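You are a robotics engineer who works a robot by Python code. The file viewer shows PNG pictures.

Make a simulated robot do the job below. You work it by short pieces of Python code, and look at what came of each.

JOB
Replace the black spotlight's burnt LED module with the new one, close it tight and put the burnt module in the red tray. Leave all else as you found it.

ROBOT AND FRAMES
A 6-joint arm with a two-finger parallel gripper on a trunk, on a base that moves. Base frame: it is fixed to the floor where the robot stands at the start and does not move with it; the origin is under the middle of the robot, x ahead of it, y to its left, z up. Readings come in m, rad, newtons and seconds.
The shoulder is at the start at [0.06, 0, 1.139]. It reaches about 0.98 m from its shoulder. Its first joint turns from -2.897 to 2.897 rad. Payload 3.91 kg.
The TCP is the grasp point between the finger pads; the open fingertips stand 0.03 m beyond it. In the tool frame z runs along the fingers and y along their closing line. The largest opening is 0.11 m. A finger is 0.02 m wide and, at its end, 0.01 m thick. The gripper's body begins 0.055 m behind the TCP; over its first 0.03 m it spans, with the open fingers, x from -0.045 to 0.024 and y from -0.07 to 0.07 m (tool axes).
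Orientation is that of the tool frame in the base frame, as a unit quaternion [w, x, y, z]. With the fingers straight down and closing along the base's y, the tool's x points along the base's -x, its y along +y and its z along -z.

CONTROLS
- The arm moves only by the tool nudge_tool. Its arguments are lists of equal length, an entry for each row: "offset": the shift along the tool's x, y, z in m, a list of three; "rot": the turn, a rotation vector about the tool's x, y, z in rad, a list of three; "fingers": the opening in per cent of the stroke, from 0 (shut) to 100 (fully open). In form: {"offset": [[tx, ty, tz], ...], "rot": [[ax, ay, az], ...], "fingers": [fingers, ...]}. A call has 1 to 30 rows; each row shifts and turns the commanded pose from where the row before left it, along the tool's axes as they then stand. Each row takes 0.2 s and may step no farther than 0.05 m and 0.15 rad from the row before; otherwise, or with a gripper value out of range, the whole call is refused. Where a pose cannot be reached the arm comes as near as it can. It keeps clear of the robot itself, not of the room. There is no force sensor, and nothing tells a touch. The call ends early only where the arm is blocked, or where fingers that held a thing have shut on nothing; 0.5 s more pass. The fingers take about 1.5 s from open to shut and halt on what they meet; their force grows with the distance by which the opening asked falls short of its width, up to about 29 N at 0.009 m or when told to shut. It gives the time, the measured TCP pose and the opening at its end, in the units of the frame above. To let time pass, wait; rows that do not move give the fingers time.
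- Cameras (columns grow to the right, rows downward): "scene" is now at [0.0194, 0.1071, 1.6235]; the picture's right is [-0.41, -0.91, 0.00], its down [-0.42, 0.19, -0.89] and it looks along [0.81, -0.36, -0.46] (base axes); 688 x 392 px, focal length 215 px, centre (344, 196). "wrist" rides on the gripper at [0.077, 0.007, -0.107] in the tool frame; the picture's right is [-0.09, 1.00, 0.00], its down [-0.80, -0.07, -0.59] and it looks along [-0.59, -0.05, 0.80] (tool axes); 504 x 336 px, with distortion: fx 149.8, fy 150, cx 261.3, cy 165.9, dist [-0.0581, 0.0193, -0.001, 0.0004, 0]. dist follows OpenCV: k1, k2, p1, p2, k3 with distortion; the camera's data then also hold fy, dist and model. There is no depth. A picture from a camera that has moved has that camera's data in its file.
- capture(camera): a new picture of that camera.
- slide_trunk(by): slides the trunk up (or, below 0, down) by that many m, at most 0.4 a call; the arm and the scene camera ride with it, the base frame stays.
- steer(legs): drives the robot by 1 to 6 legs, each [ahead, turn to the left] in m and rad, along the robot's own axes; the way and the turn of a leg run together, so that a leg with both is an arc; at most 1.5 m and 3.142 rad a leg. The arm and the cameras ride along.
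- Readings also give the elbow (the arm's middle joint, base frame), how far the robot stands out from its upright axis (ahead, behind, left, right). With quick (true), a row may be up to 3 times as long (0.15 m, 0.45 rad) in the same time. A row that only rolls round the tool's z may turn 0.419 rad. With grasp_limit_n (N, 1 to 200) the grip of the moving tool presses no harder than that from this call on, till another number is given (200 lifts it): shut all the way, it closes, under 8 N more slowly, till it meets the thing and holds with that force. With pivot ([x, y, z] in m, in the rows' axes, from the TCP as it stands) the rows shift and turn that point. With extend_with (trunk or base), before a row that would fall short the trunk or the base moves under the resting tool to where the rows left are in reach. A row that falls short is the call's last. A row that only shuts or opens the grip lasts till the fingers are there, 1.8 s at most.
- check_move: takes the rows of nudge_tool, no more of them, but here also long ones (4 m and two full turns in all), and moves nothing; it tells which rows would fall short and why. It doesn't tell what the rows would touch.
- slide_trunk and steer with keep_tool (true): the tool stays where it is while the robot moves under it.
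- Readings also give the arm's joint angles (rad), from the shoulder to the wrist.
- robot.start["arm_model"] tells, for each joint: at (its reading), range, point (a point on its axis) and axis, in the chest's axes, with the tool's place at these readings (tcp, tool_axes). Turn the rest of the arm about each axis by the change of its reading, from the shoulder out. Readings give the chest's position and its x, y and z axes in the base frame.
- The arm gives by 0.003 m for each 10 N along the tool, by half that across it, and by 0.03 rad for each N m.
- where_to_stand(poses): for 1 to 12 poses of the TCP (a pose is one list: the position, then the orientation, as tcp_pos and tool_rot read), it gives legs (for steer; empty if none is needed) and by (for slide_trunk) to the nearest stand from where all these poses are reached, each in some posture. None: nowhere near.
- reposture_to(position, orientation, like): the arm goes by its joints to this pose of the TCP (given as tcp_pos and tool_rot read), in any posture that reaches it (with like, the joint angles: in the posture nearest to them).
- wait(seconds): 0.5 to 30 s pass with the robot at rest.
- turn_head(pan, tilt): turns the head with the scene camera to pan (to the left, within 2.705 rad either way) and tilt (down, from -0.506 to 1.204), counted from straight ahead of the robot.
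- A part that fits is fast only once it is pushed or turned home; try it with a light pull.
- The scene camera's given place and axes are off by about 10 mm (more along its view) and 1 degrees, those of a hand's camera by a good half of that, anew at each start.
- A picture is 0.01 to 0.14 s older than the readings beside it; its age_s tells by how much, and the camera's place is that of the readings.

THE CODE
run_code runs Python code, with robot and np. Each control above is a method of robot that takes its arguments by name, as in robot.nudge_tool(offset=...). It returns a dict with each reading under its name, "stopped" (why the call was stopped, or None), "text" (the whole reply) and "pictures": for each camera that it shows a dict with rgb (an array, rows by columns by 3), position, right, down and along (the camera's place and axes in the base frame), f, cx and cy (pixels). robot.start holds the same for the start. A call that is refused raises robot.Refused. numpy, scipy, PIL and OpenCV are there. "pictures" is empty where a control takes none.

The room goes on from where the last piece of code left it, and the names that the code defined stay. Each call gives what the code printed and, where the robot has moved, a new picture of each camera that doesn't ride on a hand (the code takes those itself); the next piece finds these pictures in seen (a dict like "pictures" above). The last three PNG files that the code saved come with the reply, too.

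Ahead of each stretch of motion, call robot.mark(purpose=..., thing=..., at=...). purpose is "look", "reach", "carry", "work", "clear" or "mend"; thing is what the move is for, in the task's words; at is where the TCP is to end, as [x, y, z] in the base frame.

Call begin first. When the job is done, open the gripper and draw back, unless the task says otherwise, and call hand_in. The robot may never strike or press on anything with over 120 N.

Request:
begin()

```text
The code runs in /workdir/runs/start0.
time: 0.0
tcp_pos: [0.4091, -0.0644, 1.0785]
tool_rot: [-0.001, 0.001, 1.0, 0.0]
opening: 0.1103
joint angles: [0.185, 0.103, 0.0, 2.304, 0.0, 0.735, -0.185]
elbow: [0.136, -0.0118, 1.5326]
trunk travel left (down, up): [-0.564, 0.046]
robot x, y, heading: [-0.0002, -0.0045, 0.001]
stands out: [0.462, 0.26, 0.263, 0.263]
chest position: [-0.0003, 0.0003, 1.1389]
chest axes: [[1.0, 0.0, -0.0001], [0.0, 1.0, 0.0], [0.0001, 0.0, 1.0]]
head pan, tilt: [-0.421, 0.473]
at 0 s; pictures: scene
```

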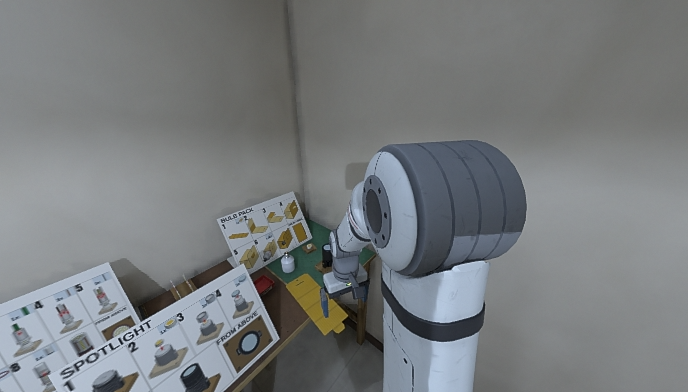

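```python
import json
for k,v in robot.start.items():
    if k not in ('pictures',): print(k, v)
from PIL import Image
def save(p, name, scale=2, crop=None):
    im = Image.fromarray(p['rgb'] if isinstance(p,dict) else p)
    if crop: im = im.crop(crop)
    im = im.resize((int(im.width*scale), int(im.height*scale)), Image.LANCZOS)
    im.save(name)
s = robot.capture(camera='scene')
print(s.keys()); print({k:v for k,v in s['pictures']['scene'].items() if k!='rgb'})
w = robot.capture(camera='wrist')
print({k:v for k,v in w['pictures']['wrist'].items() if k!='rgb'})
save(s['pictures']['scene'],'a.png',4,(0,170,400,392))
save(w['pictures']['wrist'],'b.png',3)
```

```text
stopped None
text time: 0.0
tcp_pos: [0.4091, -0.0644, 1.0785]
tool_rot: [-0.001, 0.001, 1.0, 0.0]
opening: 0.1103
joint angles: [0.185, 0.103, 0.0, 2.304, 0.0, 0.735, -0.185]
elbow: [0.136, -0.0118, 1.5326]
trunk travel left (down, up): [-0.564, 0.046]
robot x, y, heading: [-0.0002, -0.0045, 0.001]
stands out: [0.462, 0.26, 0.263, 0.263]
chest position: [-0.0003, 0.0003, 1.1389]
chest axes: [[1.0, 0.0, -0.0001], [0.0, 1.0, 0.0], [0.0001, 0.0, 1.0]]
head pan, tilt: [-0.421, 0.473]
time 0.0
tcp_pos [0.4091, -0.0644, 1.0785]
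tool_rot [-0.001, 0.001, 1.0, 0.0]
opening 0.1103
joint angles [0.185, 0.103, 0.0, 2.304, 0.0, 0.735, -0.185]
elbow [0.136, -0.0118, 1.5326]
trunk travel left (down, up) [-0.564, 0.046]
robot x, y, heading [-0.0002, -0.0045, 0.001]
stands out [0.462, 0.26, 0.263, 0.263]
chest position [-0.0003, 0.0003, 1.1389]
chest axes [[1.0, 0.0, -0.0001], [0.0, 1.0, 0.0], [0.0001, 0.0, 1.0]]
head pan, tilt [-0.421, 0.473]
arm_model {'at': [0.1857, 0.10367, 0.0, 2.30331, 0.0, 0.73478, -0.1857], 'range': [[-2.86234, 2.86234], [-1.46608, 2.05949], [0.0, 0.0], [0.03491, 2.56563], [-2.86234, 2.86234], [-2.00713, 2.00713], [-3.00197, 3.00197]], 'point': [[0.0599, 0.0, -0.1598], [0.0599, 0.0, 0.0002], [0.0721, -0.0023, 0.1195], [0.1375, -0.0146, 0.3941], [0.2431, -0.0344, 0.3316], [0.4089, -0.0656, 0.1449], [0.4089, -0.0656, 0.0749]], 'axis': [[0.0001, 0.0, -1.0], [0.1846, 0.9828, 0.0], [0.0, 0.0, 0.0], [0.1846, 0.9828, 0.0], [0.6589, -0.1238, -0.742], [0.1846, 0.9828, 0.0], [0.0, 0.0, -1.0]], 'slides': [False, False, False, False, False, False, False], 'tcp': [0.4089, -0.0656, -0.0601], 'tool_axes': [[-1.0, 0.0, 0.0], [0.0, 1.0, 0.0], [0.0, 0.0, -1.0]]}
dict_keys(['stopped', 'text', 'taken', 'pictures'])
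{'position': array([0.0194, 0.1071, 1.6235]), 'right': array([-0.4087, -0.9126,  0.    ]), 'down': array([-0.4158,  0.1862, -0.8902]), 'along': array([ 0.8124, -0.3639, -0.4556]), 'f': 215.0, 'cx': 344.0, 'cy': 196.0, 'age_s': 0.027}
{'position': array([ 0.3336, -0.0582,  1.1855]), 'right': array([8.790e-02, 9.961e-01, 1.000e-04]), 'down': array([ 0.8015, -0.0708,  0.5937]), 'along': array([ 0.5914, -0.0522, -0.8047]), 'f': 149.8, 'cx': 261.3, 'cy': 165.9, 'fy': 150.0, 'dist': array([-0.0581,  0.0193, -0.001 ,  0.0004,  0.    ]), 'model': 'radial', 'age_s': 0.044}
at 0 s; pictures: a.png, b.png
```

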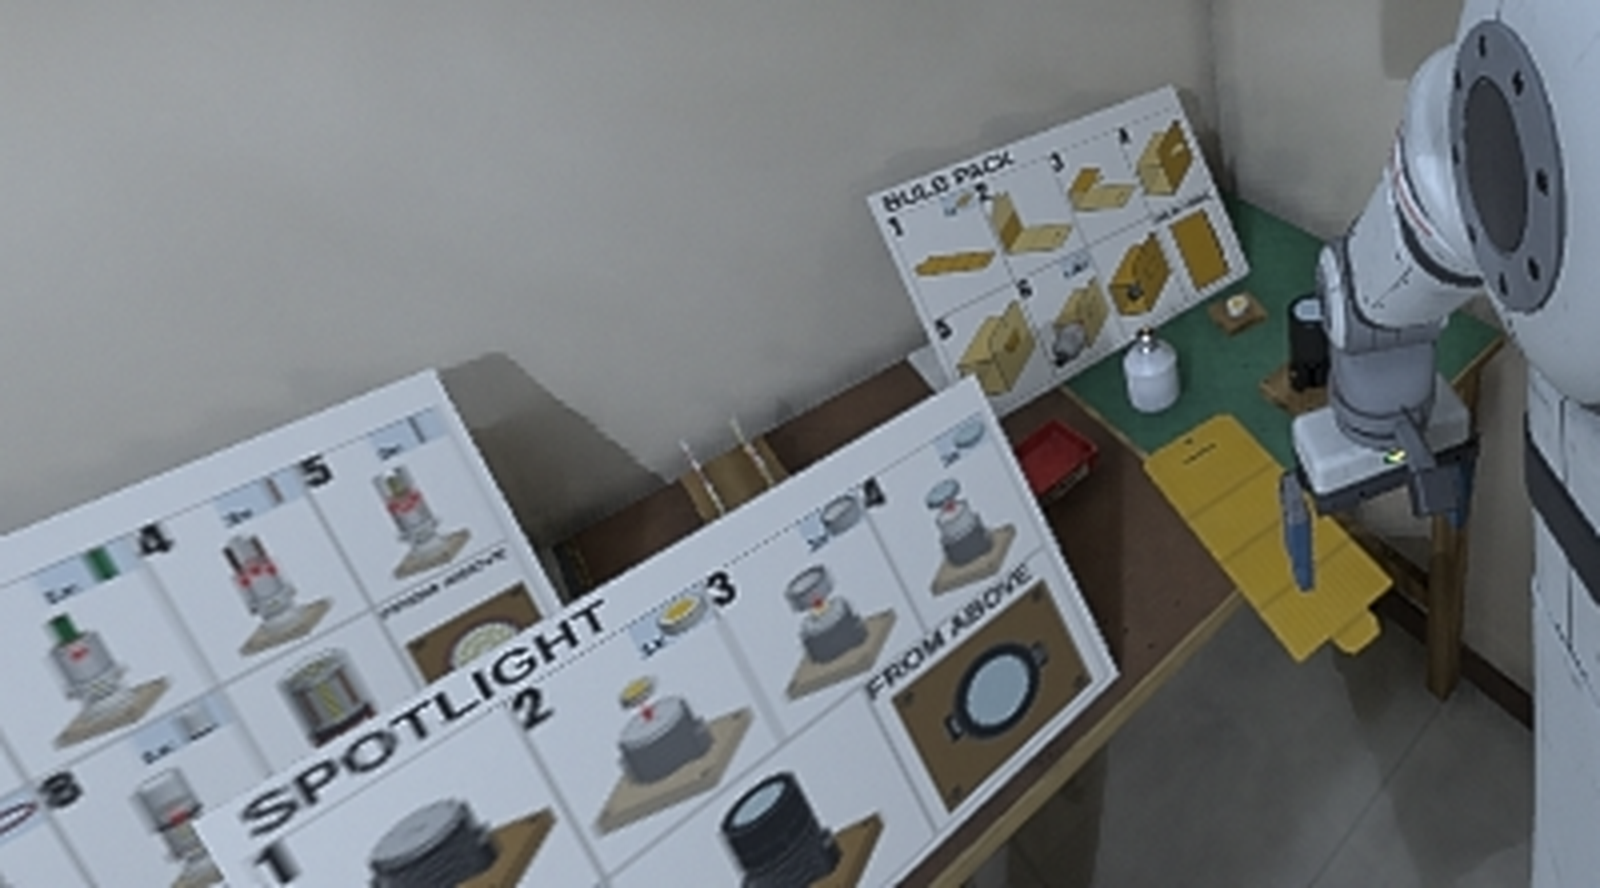

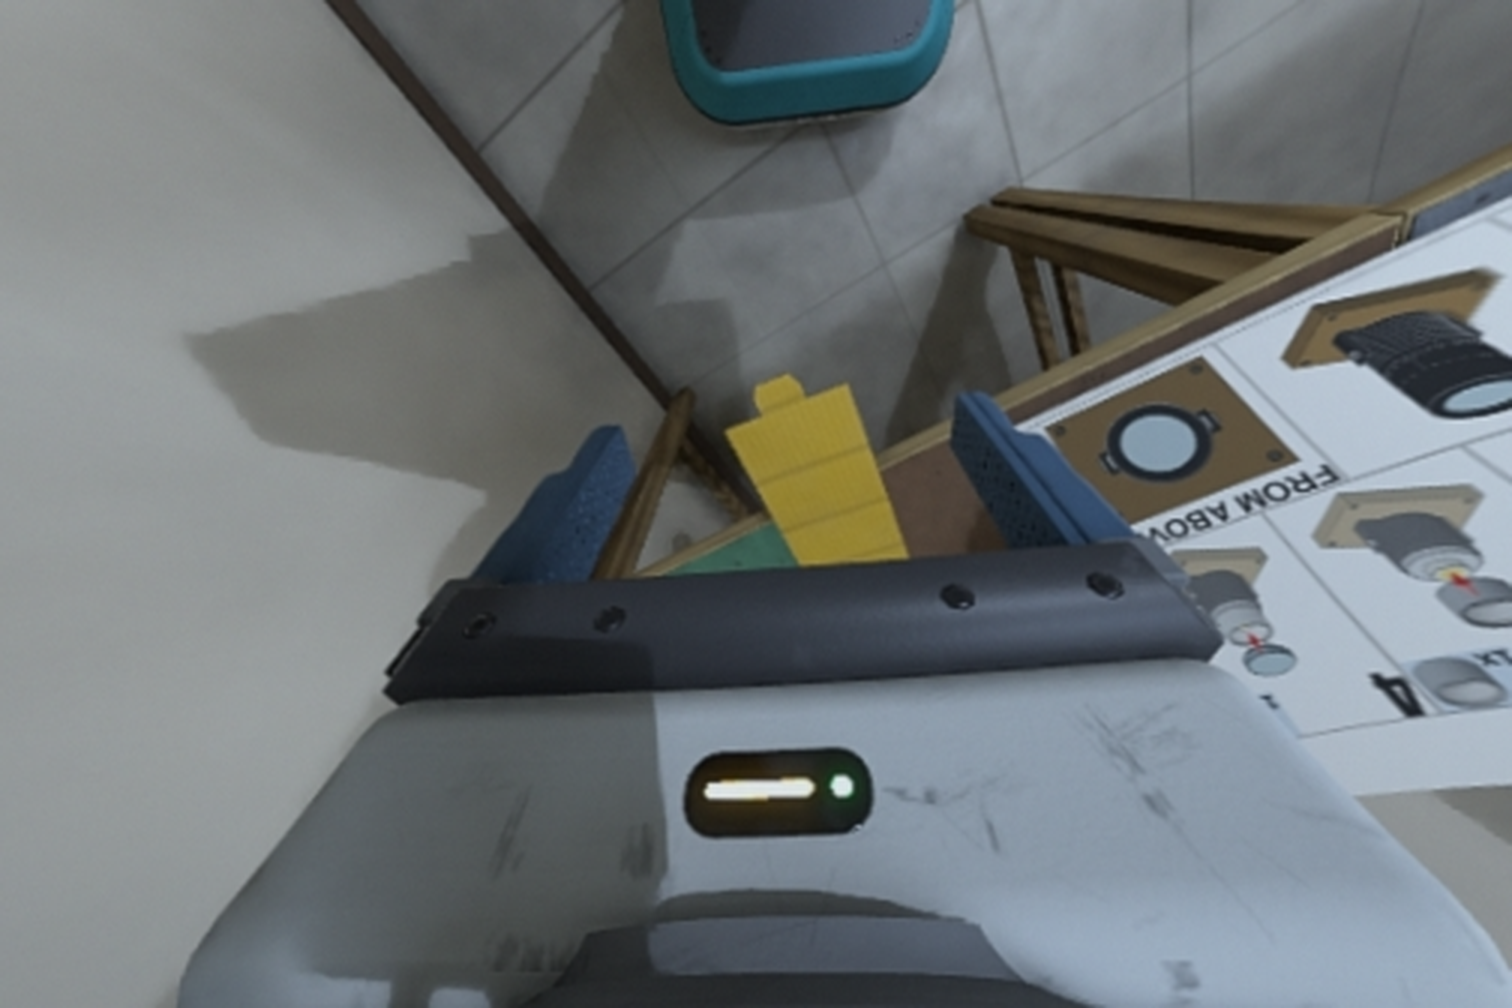

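```python
robot.mark(purpose='look', thing='spotlight instruction placard and table', at=[0.409,-0.064,1.078])
r = robot.turn_head(pan=0.35, tilt=0.9)
print(r['text'])
s1 = robot.capture(camera='scene')['pictures']['scene']
print({k:v for k,v in s1.items() if k!='rgb'})
save(s1,'a.png',2.5)
```

```text
time: 1.5
tcp_pos: [0.4091, -0.0644, 1.0785]
tool_rot: [-0.001, 0.001, 1.0, 0.0]
opening: 0.1103
joint angles: [0.185, 0.103, 0.0, 2.304, 0.0, 0.735, -0.185]
elbow: [0.136, -0.0118, 1.5326]
trunk travel left (down, up): [-0.564, 0.046]
robot x, y, heading: [-0.0002, -0.0045, 0.001]
stands out: [0.462, 0.26, 0.268, 0.263]
chest position: [-0.0003, 0.0003, 1.1389]
chest axes: [[1.0, 0.0, -0.0001], [0.0, 1.0, 0.0], [0.0001, 0.0, 1.0]]
head pan, tilt: [0.351, 0.902]
{'position': array([0.0033, 0.1791, 1.5821]), 'right': array([ 0.3429, -0.9394,  0.    ]), 'down': array([-0.737 , -0.269 , -0.6201]), 'along': array([ 0.5825,  0.2126, -0.7845]), 'f': 215.0, 'cx': 344.0, 'cy': 196.0, 'age_s': 0.037}
at 2 s; pictures: scene, a.png
```

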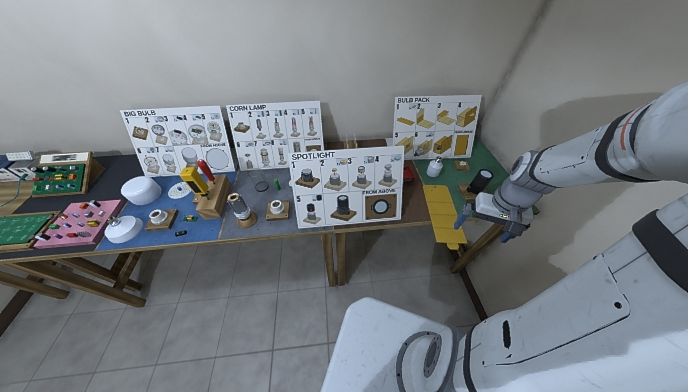

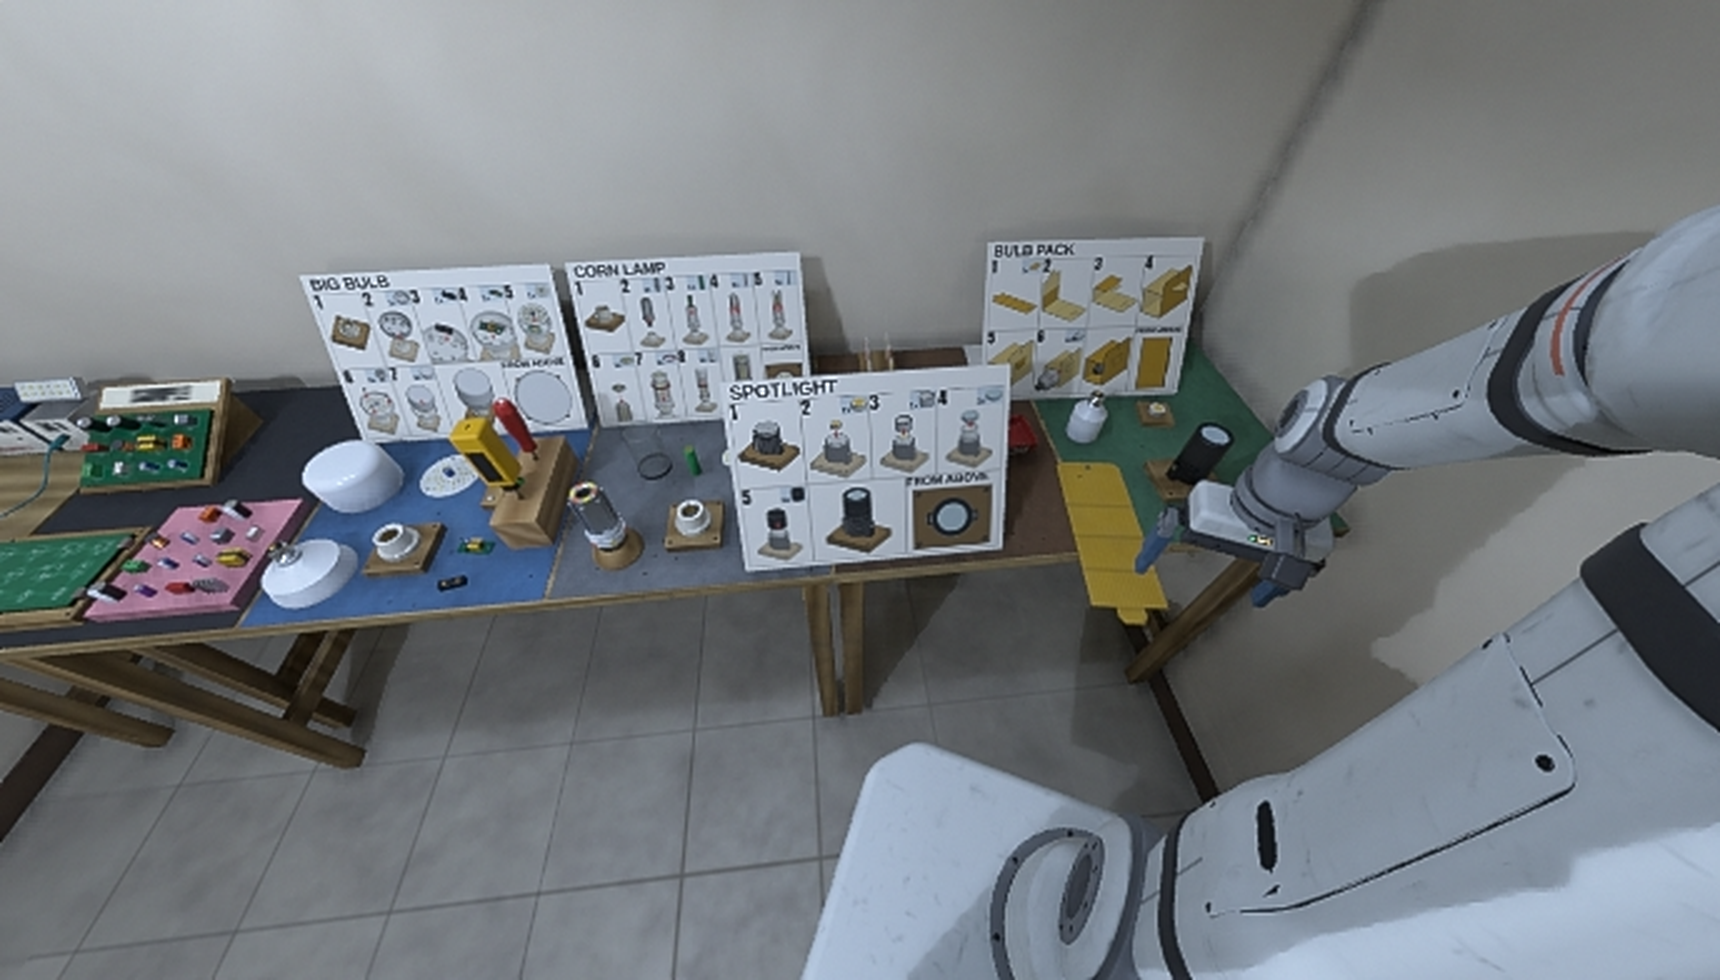

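```python
def avg(cam, n=6):
    ps=[robot.capture(camera=cam)['pictures'][cam] for _ in range(n)]
    p=dict(ps[-1]); p['rgb']=np.clip(np.mean([q['rgb'].astype(float) for q in ps],0)+.5,0,255).astype(np.uint8)
    return p
s1=avg('scene')
w0=avg('wrist')
save(s1,'a.png',11,(280,140,410,235))
save(s1,'b.png',11,(395,135,525,255))
save(w0['rgb'][::-1,::-1].copy(),'c.png',7,(0,50,190,280))
```

```text
at 2 s; pictures: a.png, b.png, c.png
```

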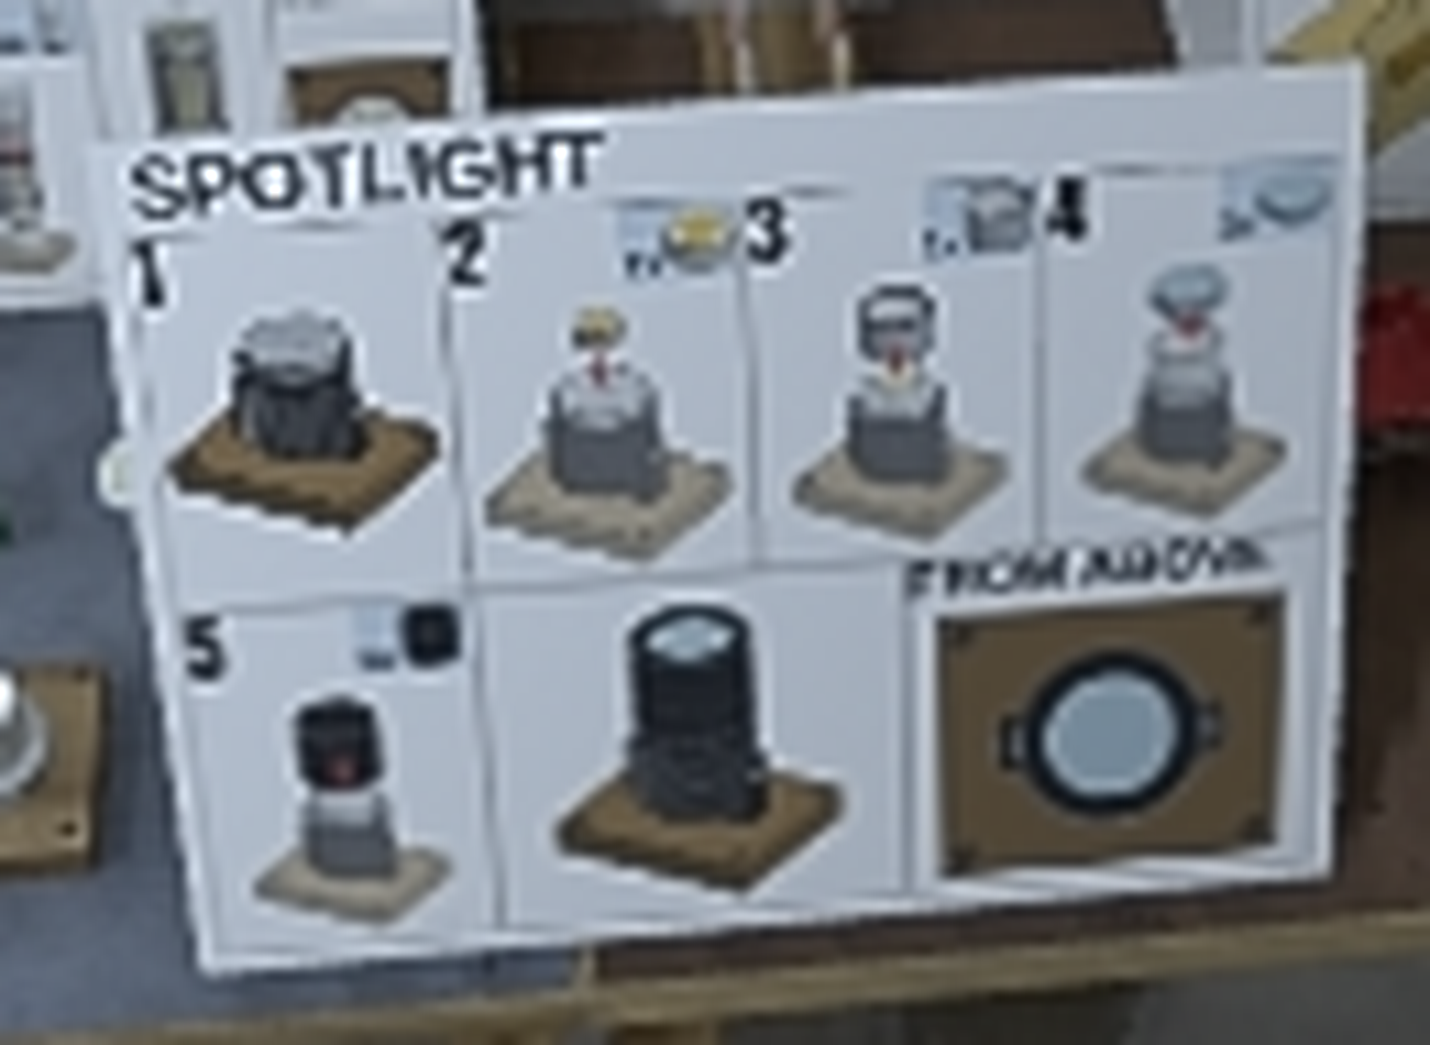

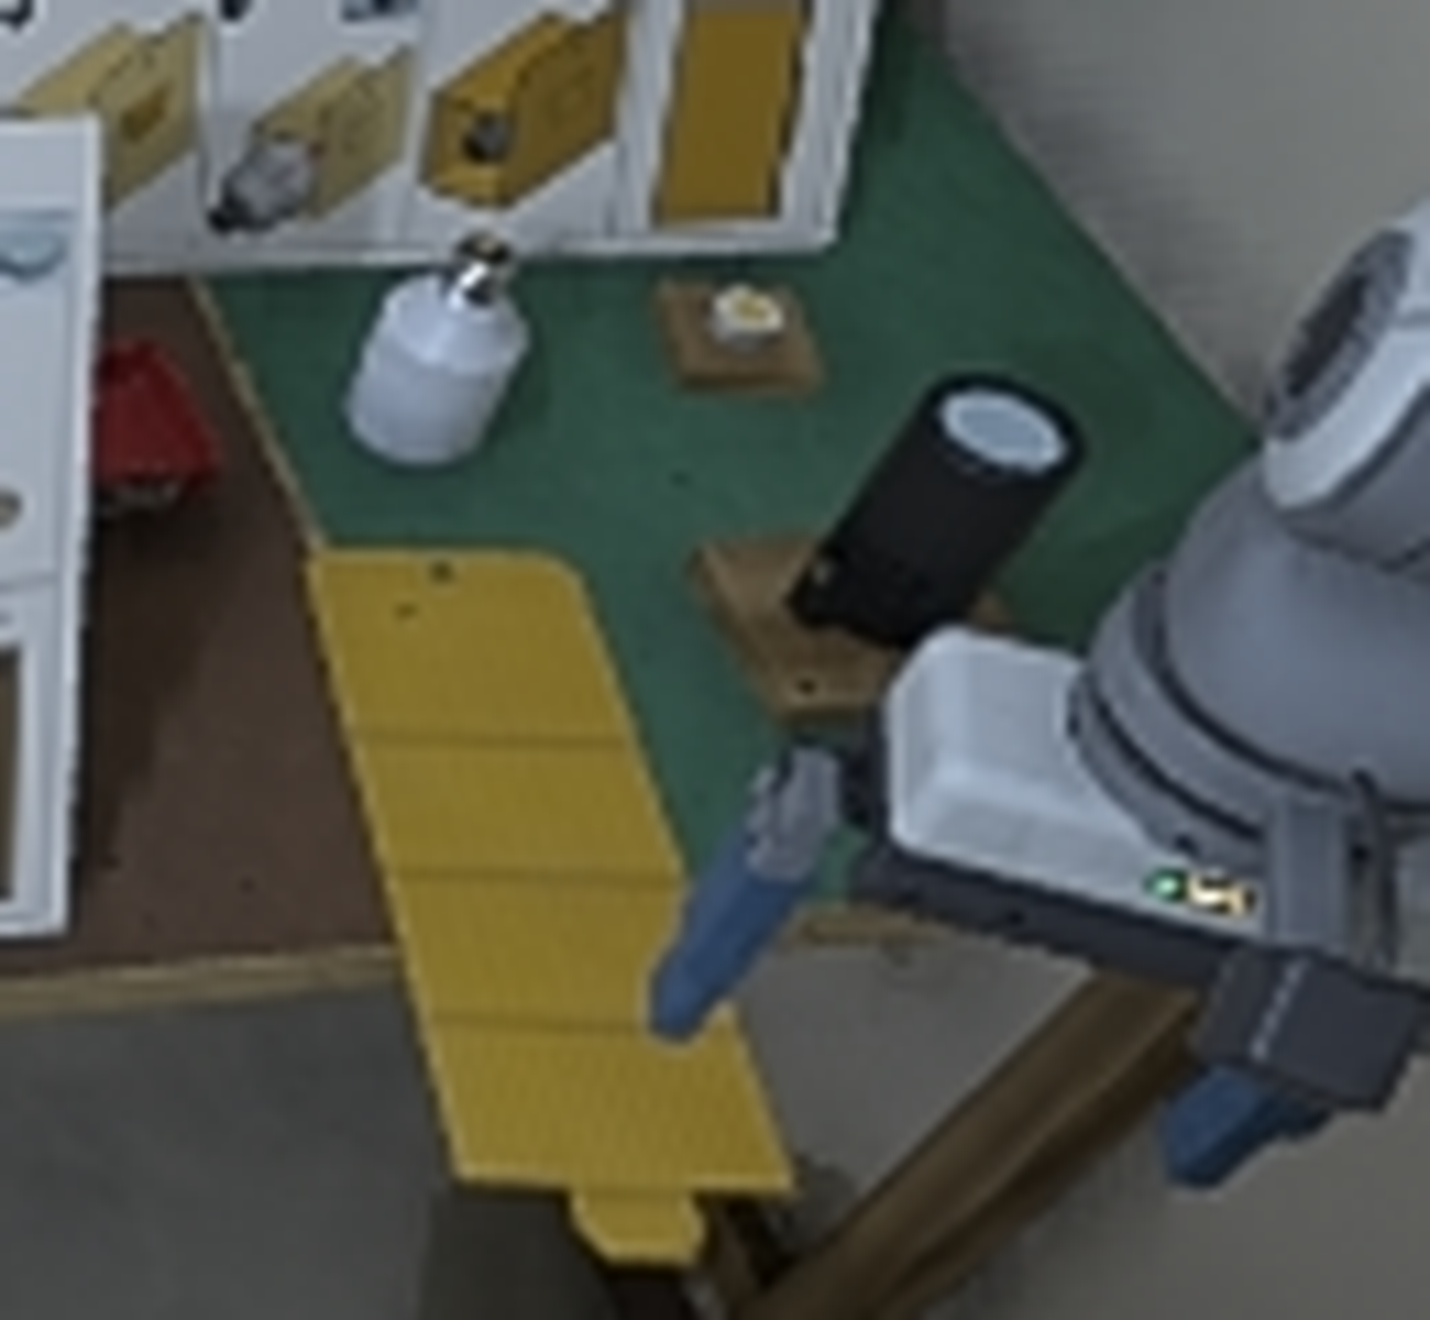

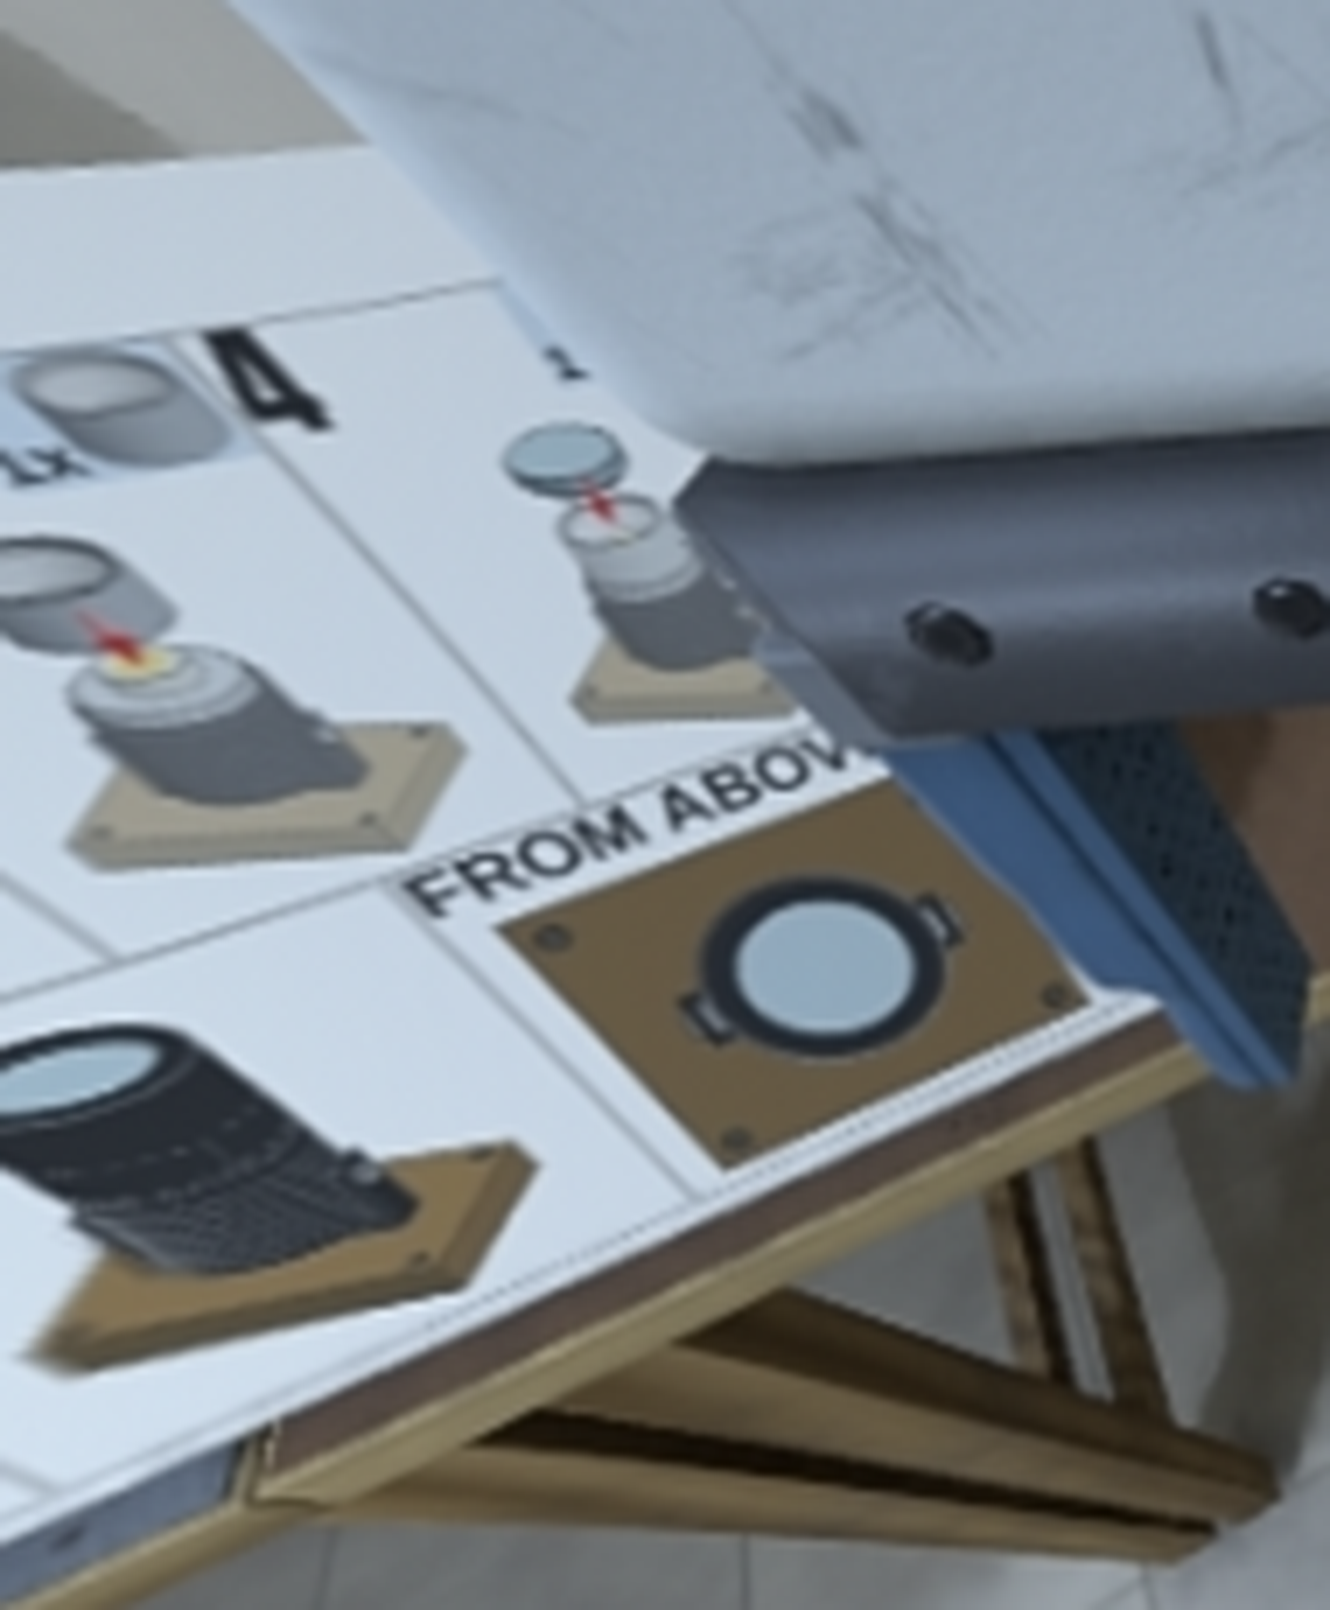

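```python
import cv2
from scipy.spatial.transform import Rotation as Rot
from scipy.optimize import least_squares
def ray(p,u,v):
    if 'dist' in p:
        K=np.array([[p['f'],0,p['cx']],[0,p['fy'],p['cy']],[0,0,1.]])
        x,y=cv2.undistortPointsIter(np.array([[[u,v]]],float),K,np.array(p['dist']),None,None,(3,50,1e-9))[0,0]
    else:
        x=(u-p['cx'])/p['f']; y=(v-p['cy'])/p['f']
    d=np.array(p['right'])*x+np.array(p['down'])*y+np.array(p['along'])
    return np.array(p['position']), d/np.linalg.norm(d)
def onz(p,u,v,z):
    o,d=ray(p,u,v); return o+d*(z-o[2])/d[2]
def proj(p,X):
    X=np.atleast_2d(X)-np.array(p['position'])
    c=np.stack([X@np.array(p['right']),X@np.array(p['down']),X@np.array(p['along'])],1)
    x=c[:,0]/c[:,2]; y=c[:,1]/c[:,2]
    if 'dist' in p:
        k1,k2,p1,p2,k3=p['dist']; r2=x*x+y*y; f=1+k1*r2+k2*r2*r2+k3*r2**3
        x,y=x*f+2*p1*x*y+p2*(r2+2*x*x), y*f+p1*(r2+2*y*y)+2*p2*x*y
    return np.stack([x*p['f']+p['cx'],y*p.get('fy',p['f'])+p['cy']],1)
def tri(*obs):
    A=np.zeros((3,3));b=np.zeros(3)
    for p,u,v in obs:
        o,d=ray(p,u,v); M=np.eye(3)-np.outer(d,d); A+=M; b+=M@o
    X=np.linalg.solve(A,b)
    return X,[np.round(proj(p,X)[0]-[u,v],1) for p,u,v in obs]
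np.set_printoptions(precision=4,suppress=True,linewidth=150)
s0=s['pictures']['scene']
def c1(x,y): return 395+x/11-.5,135+y/11-.5
def c0(x,y): return x/4-.5,170+y/4-.5
def cw(x,y): return x/3-.5,y/3-.5
try:
    print(tri((s1,*c1(460,1178)),(w0,*cw(847,383)),(s0,*c0(1298,661))))
except Exception as e:
    print(e)
    def ray(p,u,v):
        x=(u-p['cx'])/p['f']; y=(v-p['cy'])/p.get('fy',p['f'])
        if 'dist' in p:
            k1,k2,p1,p2,k3=p['dist']; xd,yd=x,y
            for _ in range(60):
                r2=x*x+y*y; f=1+k1*r2+k2*r2*r2+k3*r2**3
                xn=(xd-2*p1*x*y-p2*(r2+2*x*x))/f; yn=(yd-p1*(r2+2*y*y)-2*p2*x*y)/f
                x,y=.5*(x+xn),.5*(y+yn)
        d=np.array(p['right'])*x+np.array(p['down'])*y+np.array(p['along'])
        return np.array(p['position']), d/np.linalg.norm(d)
    print(tri((s1,*c1(460,1178)),(w0,*cw(847,383)),(s0,*c0(1298,661))))
print(tri((s1,*c1(797,1190)),(w0,*cw(726,431)),(s0,*c0(1393,582))))
print('placard corner',tri((s1,280+1330/11-.5,140+878/11-.5),(s0,*c0(1121,675))), tri((s1,280+1277/11-.5,140+847/11-.5),(w0,*cw(1201,355)),(s0,*c0(1092,686))))
for z in (0.70,0.75,0.8):
    print(z)
    for n,(x,y) in dict(spot_base=(880,620),module=(745,340),bulb=(420,420),tray=(130,450),edge1=(10,985),edge2=(800,912),far=(930,60),right=(1250,440),plac=(835,248)).items():
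        print(' ',n,onz(s1,*c1(x,y),z))
print('floor-wall',onz(s1,1215/2.5,790/2.5,0),onz(s1,1150/2.5,680/2.5,0),onz(w0,*cw(350,0),0),onz(w0,*cw(670,390),0))
print('legs',onz(s1,1133/2.5,682/2.5,0),onz(s1,850/2.5,712/2.5,0))
```

```text
(array([ 0.4764, -0.0204,  0.8258]), [array([-1.4, -0.3]), array([-0.4, -2.1]), array([ 0.6, -2.1])])
(array([ 0.5034, -0.126 ,  0.8388]), [array([-1.3, -0.4]), array([-0.7, -2.7]), array([ 0.1, -2.2])])
placard corner (array([0.4701, 0.1292, 0.9104]), [array([0. , 0.1]), array([-0.1, -0.1])]) (array([0.4304, 0.1485, 0.9682]), [array([0.4, 1.5]), array([1.2, 4.8]), array([-0.2,  1.3])])
0.7
  spot_base [ 0.9296 -0.2234  0.7   ]
  module [ 1.113  -0.1575  0.7   ]
  bulb [ 0.9919 -0.0001  0.7   ]
  tray [0.9187 0.1378 0.7   ]
  edge1 [0.5826 0.1311 0.7   ]
  edge2 [ 0.7388 -0.1884  0.7   ]
  far [ 1.4054 -0.2562  0.7   ]
  right [ 1.1241 -0.4041  0.7   ]
  plac [ 1.2076 -0.2028  0.7   ]
0.75
  spot_base [ 0.8771 -0.2005  0.75  ]
  module [ 1.0501 -0.1384  0.75  ]
  bulb [0.9359 0.0101 0.75  ]
  tray [0.8668 0.1402 0.75  ]
  edge1 [0.5498 0.1338 0.75  ]
  edge2 [ 0.6971 -0.1676  0.75  ]
  far [ 1.3259 -0.2315  0.75  ]
  right [ 1.0605 -0.371   0.75  ]
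  plac [ 1.1393 -0.1811  0.75  ]
0.8
  spot_base [ 0.8246 -0.1777  0.8   ]
  module [ 0.9872 -0.1193  0.8   ]
  bulb [0.8799 0.0202 0.8   ]
  tray [0.8149 0.1425 0.8   ]
  edge1 [0.517  0.1365 0.8   ]
  edge2 [ 0.6555 -0.1468  0.8   ]
  far [ 1.2464 -0.2068  0.8   ]
  right [ 0.997 -0.338  0.8  ]
  plac [ 1.0711 -0.1595  0.8   ]
floor-wall [ 0.5597 -0.6017  0.    ] [ 0.8024 -0.4346  0.    ] [ 0.0046 -0.8318  0.    ] [ 0.7991 -0.4233  0.    ]
legs [ 0.7792 -0.388   0.    ] [0.4164 0.36   0.    ]
at 2 s; pictures: none, as the robot has not moved
```

```python
def ca(x,y): return 280+x/11-.5,140+y/11-.5
def cc(x,y): return 503-(x/7-.5),335-(50+y/7-.5)
print('seam',tri((s1,*ca(585,990)),(w0,*cc(248,1497))))
print('pic br',tri((s1,*ca(1277,847)),(w0,*cc(1092,1000))))
print('pic bl',tri((s1,*ca(945,875)),(w0,*cc(725,1170))))
print('pic tl',tri((s1,*ca(938,618)),(w0,*cc(495,927))))
print('shoulder',proj(s1,[[0.06,0,1.139],[0.06,0,0.98]]))
for z in (0.9,0.98,1.05): print(onz(s1,365,297,z),onz(s1,348,308,z),onz(s1,322,391,z),onz(s1,450,326,z))
for z in (0.1,0.2,0.3): print(onz(w0,*cw(720,122),z),onz(w0,*cw(900,105),z),onz(w0,*cw(660,10),z),onz(w0,*cw(953,10),z))
print('tcp in scene',proj(s1,[[0.4091,-0.0644+0.06,1.0485],[0.4091,-0.0644-0.06,1.0485]]),c1(680,1030),c1(1200,1175))
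print('tips in wrist',proj(w0,[[0.4091,-0.0644+0.055,1.0485],[0.4091,-0.0644-0.055,1.0485]])*3+1.5)
```

```text
seam (array([0.3933, 0.3698, 0.8221]), [array([ 0. , -0.5]), array([-0.2, -1. ])])
pic br (array([0.5261, 0.1459, 0.8452]), [array([ 0.1, -0.7]), array([-0.3, -1.1])])
pic bl (array([0.4725, 0.258 , 0.8435]), [array([ 0. , -0.5]), array([-0.2, -0.9])])
pic tl (array([0.518 , 0.2809, 0.9306]), [array([ 0.1, -0.4]), array([-0.1, -0.7])])
shoulder [[461.7977 372.4598]
 [430.3541 370.7207]]
[0.1743 0.1756 0.9   ] [0.1295 0.213  0.9   ] [-0.058   0.2119  0.9   ] [ 0.1833 -0.064   0.9   ]
[0.1543 0.176  0.98  ] [0.1147 0.209  0.98  ] [-0.0508  0.208   0.98  ] [ 0.1622 -0.0355  0.98  ]
[0.1367 0.1764 1.05  ] [0.1018 0.2055 1.05  ] [-0.0445  0.2047  1.05  ] [ 0.1437 -0.0105  1.05  ]
[ 0.2388 -0.1743  0.1   ] [0.2431 0.1638 0.1   ] [ 0.0822 -0.2511  0.1   ] [0.1263 0.2466 0.1   ]
[ 0.2475 -0.1636  0.2   ] [0.2515 0.1434 0.2   ] [ 0.1054 -0.2333  0.2   ] [0.1454 0.2186 0.2   ]
[ 0.2563 -0.1529  0.3   ] [0.2598 0.1229 0.3   ] [ 0.1285 -0.2156  0.3   ] [0.1645 0.1905 0.3   ]
tcp in scene [[452.7359 224.3323]
 [498.4806 237.3103]] (456.3181818181818, 228.13636363636363) (503.5909090909091, 241.3181818181818)
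tips in wrist [[947.0866 428.0136]
 [632.1117 452.5624]]
at 2 s; pictures: none, as the robot has not moved
```

```python
robot.mark(purpose='reach', thing='black spotlight', at=[0.60,-0.115,1.078])
r = robot.steer(legs=[[0.2,-0.1]])
print(r['text'])
r = robot.turn_head(pan=-0.25, tilt=0.85)
print(r['text'])
s2=avg('scene'); w2=avg('wrist')
save(s2,'a.png',6,(240,110,480,290))
save(w2,'b.png',3)
```

```text
time: 3.3
tcp_pos: [0.605, -0.1175, 1.0784]
tool_rot: [-0.001, 0.056, 0.998, 0.0]
opening: 0.1103
joint angles: [0.185, 0.105, 0.0, 2.302, 0.0, 0.737, -0.185]
elbow: [0.3405, -0.0372, 1.5323]
trunk travel left (down, up): [-0.564, 0.046]
robot x, y, heading: [0.2067, -0.0036, -0.109]
stands out: [0.464, 0.26, 0.268, 0.263]
chest position: [0.2057, -0.0064, 1.1406]
chest axes: [[0.9939, -0.1107, -0.0015], [0.1107, 0.9939, -0.0001], [0.0015, -0.0001, 1.0]]
head pan, tilt: [0.351, 0.902]
time: 4.7
tcp_pos: [0.6032, -0.1171, 1.0784]
tool_rot: [-0.001, 0.056, 0.998, 0.0]
opening: 0.1103
joint angles: [0.185, 0.103, 0.0, 2.304, 0.0, 0.735, -0.185]
elbow: [0.3405, -0.0372, 1.5323]
trunk travel left (down, up): [-0.564, 0.046]
robot x, y, heading: [0.2067, -0.0036, -0.109]
stands out: [0.462, 0.26, 0.263, 0.263]
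chest position: [0.2044, -0.0064, 1.138]
chest axes: [[0.9939, -0.1106, -0.0001], [0.1106, 0.9939, 0.0], [0.0001, 0.0, 1.0]]
head pan, tilt: [-0.251, 0.85]
at 5 s; pictures: scene, a.png, b.png
```

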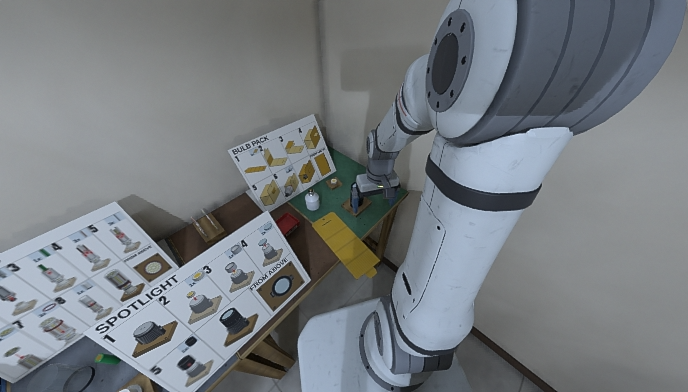

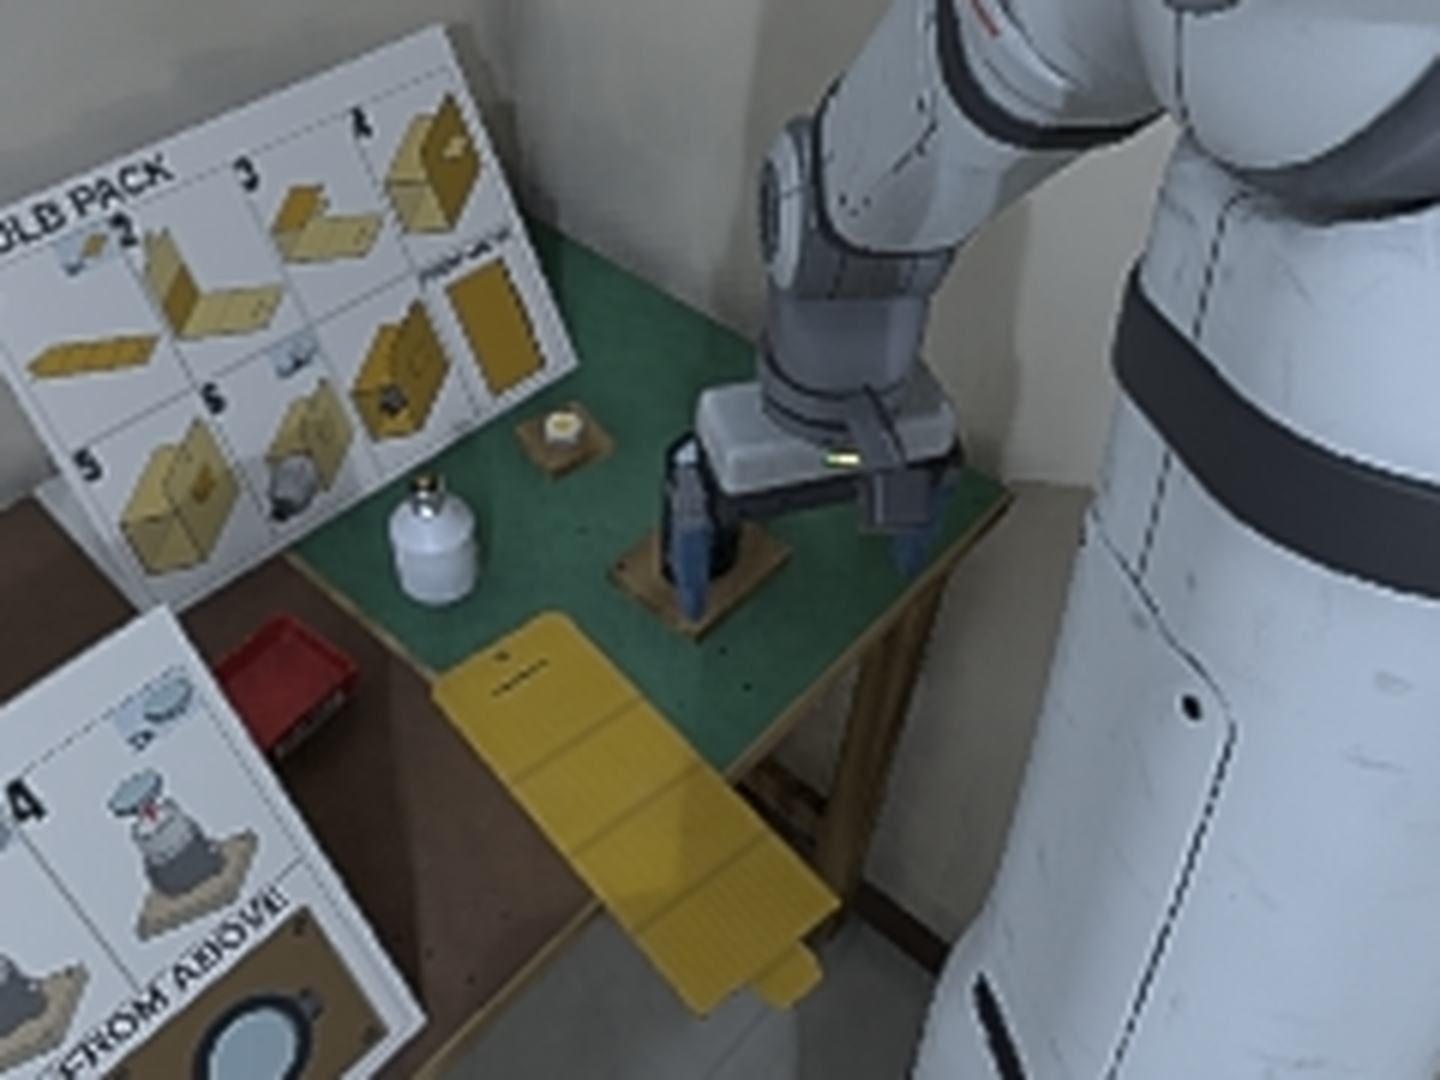

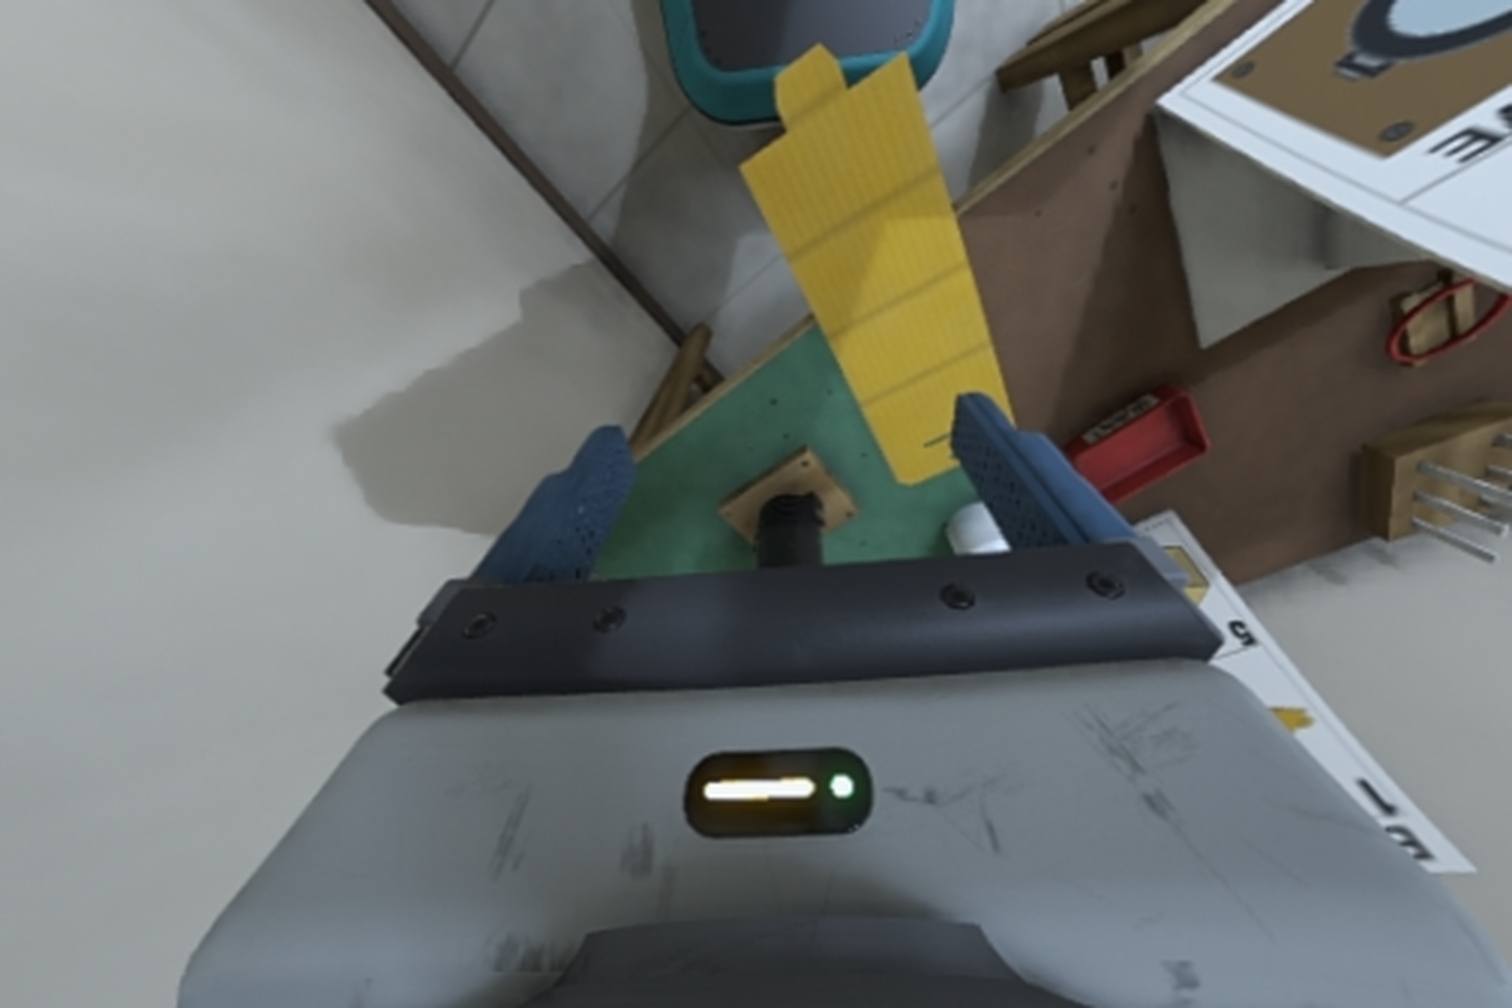

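```python
def c2(x,y): return 240+x/6-.5,110+y/6-.5
print(tri((w0,*cw(847,383)),(w2,*cw(905,52))))
print(tri((w0,*cw(726,431)),(w2,*cw(740,166))))
print(tri((s1,*c1(460,1178)),(s2,*c2(702,1017))))
for z in (0.83,0.84):
    print('board',[onz(w2,*cw(*q),z) for q in [(807,449),(859,513),(718,512)]])
    print('board s',[onz(s2,*c2(*q),z) for q in [(697,634),(609,567),(793,551)]])
for z in (0.92,0.94,0.96,0.98):
    print(z,onz(s1,*c1(1003,432),z), np.linalg.norm(onz(s1,*c1(925,400),z)-onz(s1,*c1(1082,462),z)))
print('module',tri((s1,*c1(750,310)),(s2,*c2(564,426))))
print('tray',[onz(w2,*cw(*q),0.855) for q in [(1187,388),(1211,447),(1112,505),(1060,450)]])
print('placard top',tri((s1,*ca(1362,62)),(s2,*c2(165,603))))
save(w2,'a.png',10,(200,110,350,200))
save(s2,'b.png',7,(80,200,320,392))
```

```text
(array([ 0.4833, -0.0198,  0.8224]), [array([-0.3, -0.1]), array([0.4, 0. ])])
(array([ 0.518 , -0.1291,  0.8249]), [array([-0.4, -0. ]), array([0.5, 0. ])])
(array([ 0.4694, -0.0201,  0.8383]), [array([-0.5, -0.3]), array([ 0.6, -0.1])])
board [array([ 0.7341, -0.1235,  0.83  ]), array([ 0.8173, -0.0847,  0.83  ]), array([ 0.7879, -0.2236,  0.83  ])]
board s [array([ 0.7279, -0.1238,  0.83  ]), array([ 0.8092, -0.0858,  0.83  ]), array([ 0.7742, -0.2227,  0.83  ])]
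board [array([ 0.7283, -0.1229,  0.84  ]), array([ 0.8092, -0.0852,  0.84  ]), array([ 0.7806, -0.2202,  0.84  ])]
board s [array([ 0.7213, -0.1205,  0.84  ]), array([ 0.8015, -0.083 ,  0.84  ]), array([ 0.767 , -0.2182,  0.84  ])]
0.92 [ 0.8164 -0.1689  0.92  ] 0.05799589514263986
0.94 [ 0.7918 -0.1584  0.94  ] 0.05624401792945025
0.96 [ 0.7673 -0.1479  0.96  ] 0.05449214071626073
0.98 [ 0.7427 -0.1374  0.98  ] 0.052740263503071184
module (array([ 0.9398, -0.0978,  0.8549]), [array([-0.5, -0.2]), array([ 0.5, -0. ])])
tray [array([0.7237, 0.1852, 0.855 ]), array([0.7863, 0.2245, 0.855 ]), array([0.836 , 0.1515, 0.855 ]), array([0.7632, 0.0918, 0.855 ])]
placard top (array([0.6686, 0.1936, 1.0844]), [array([-0.3, -0.2]), array([0.5, 0.1])])
at 5 s; pictures: a.png, b.png
```

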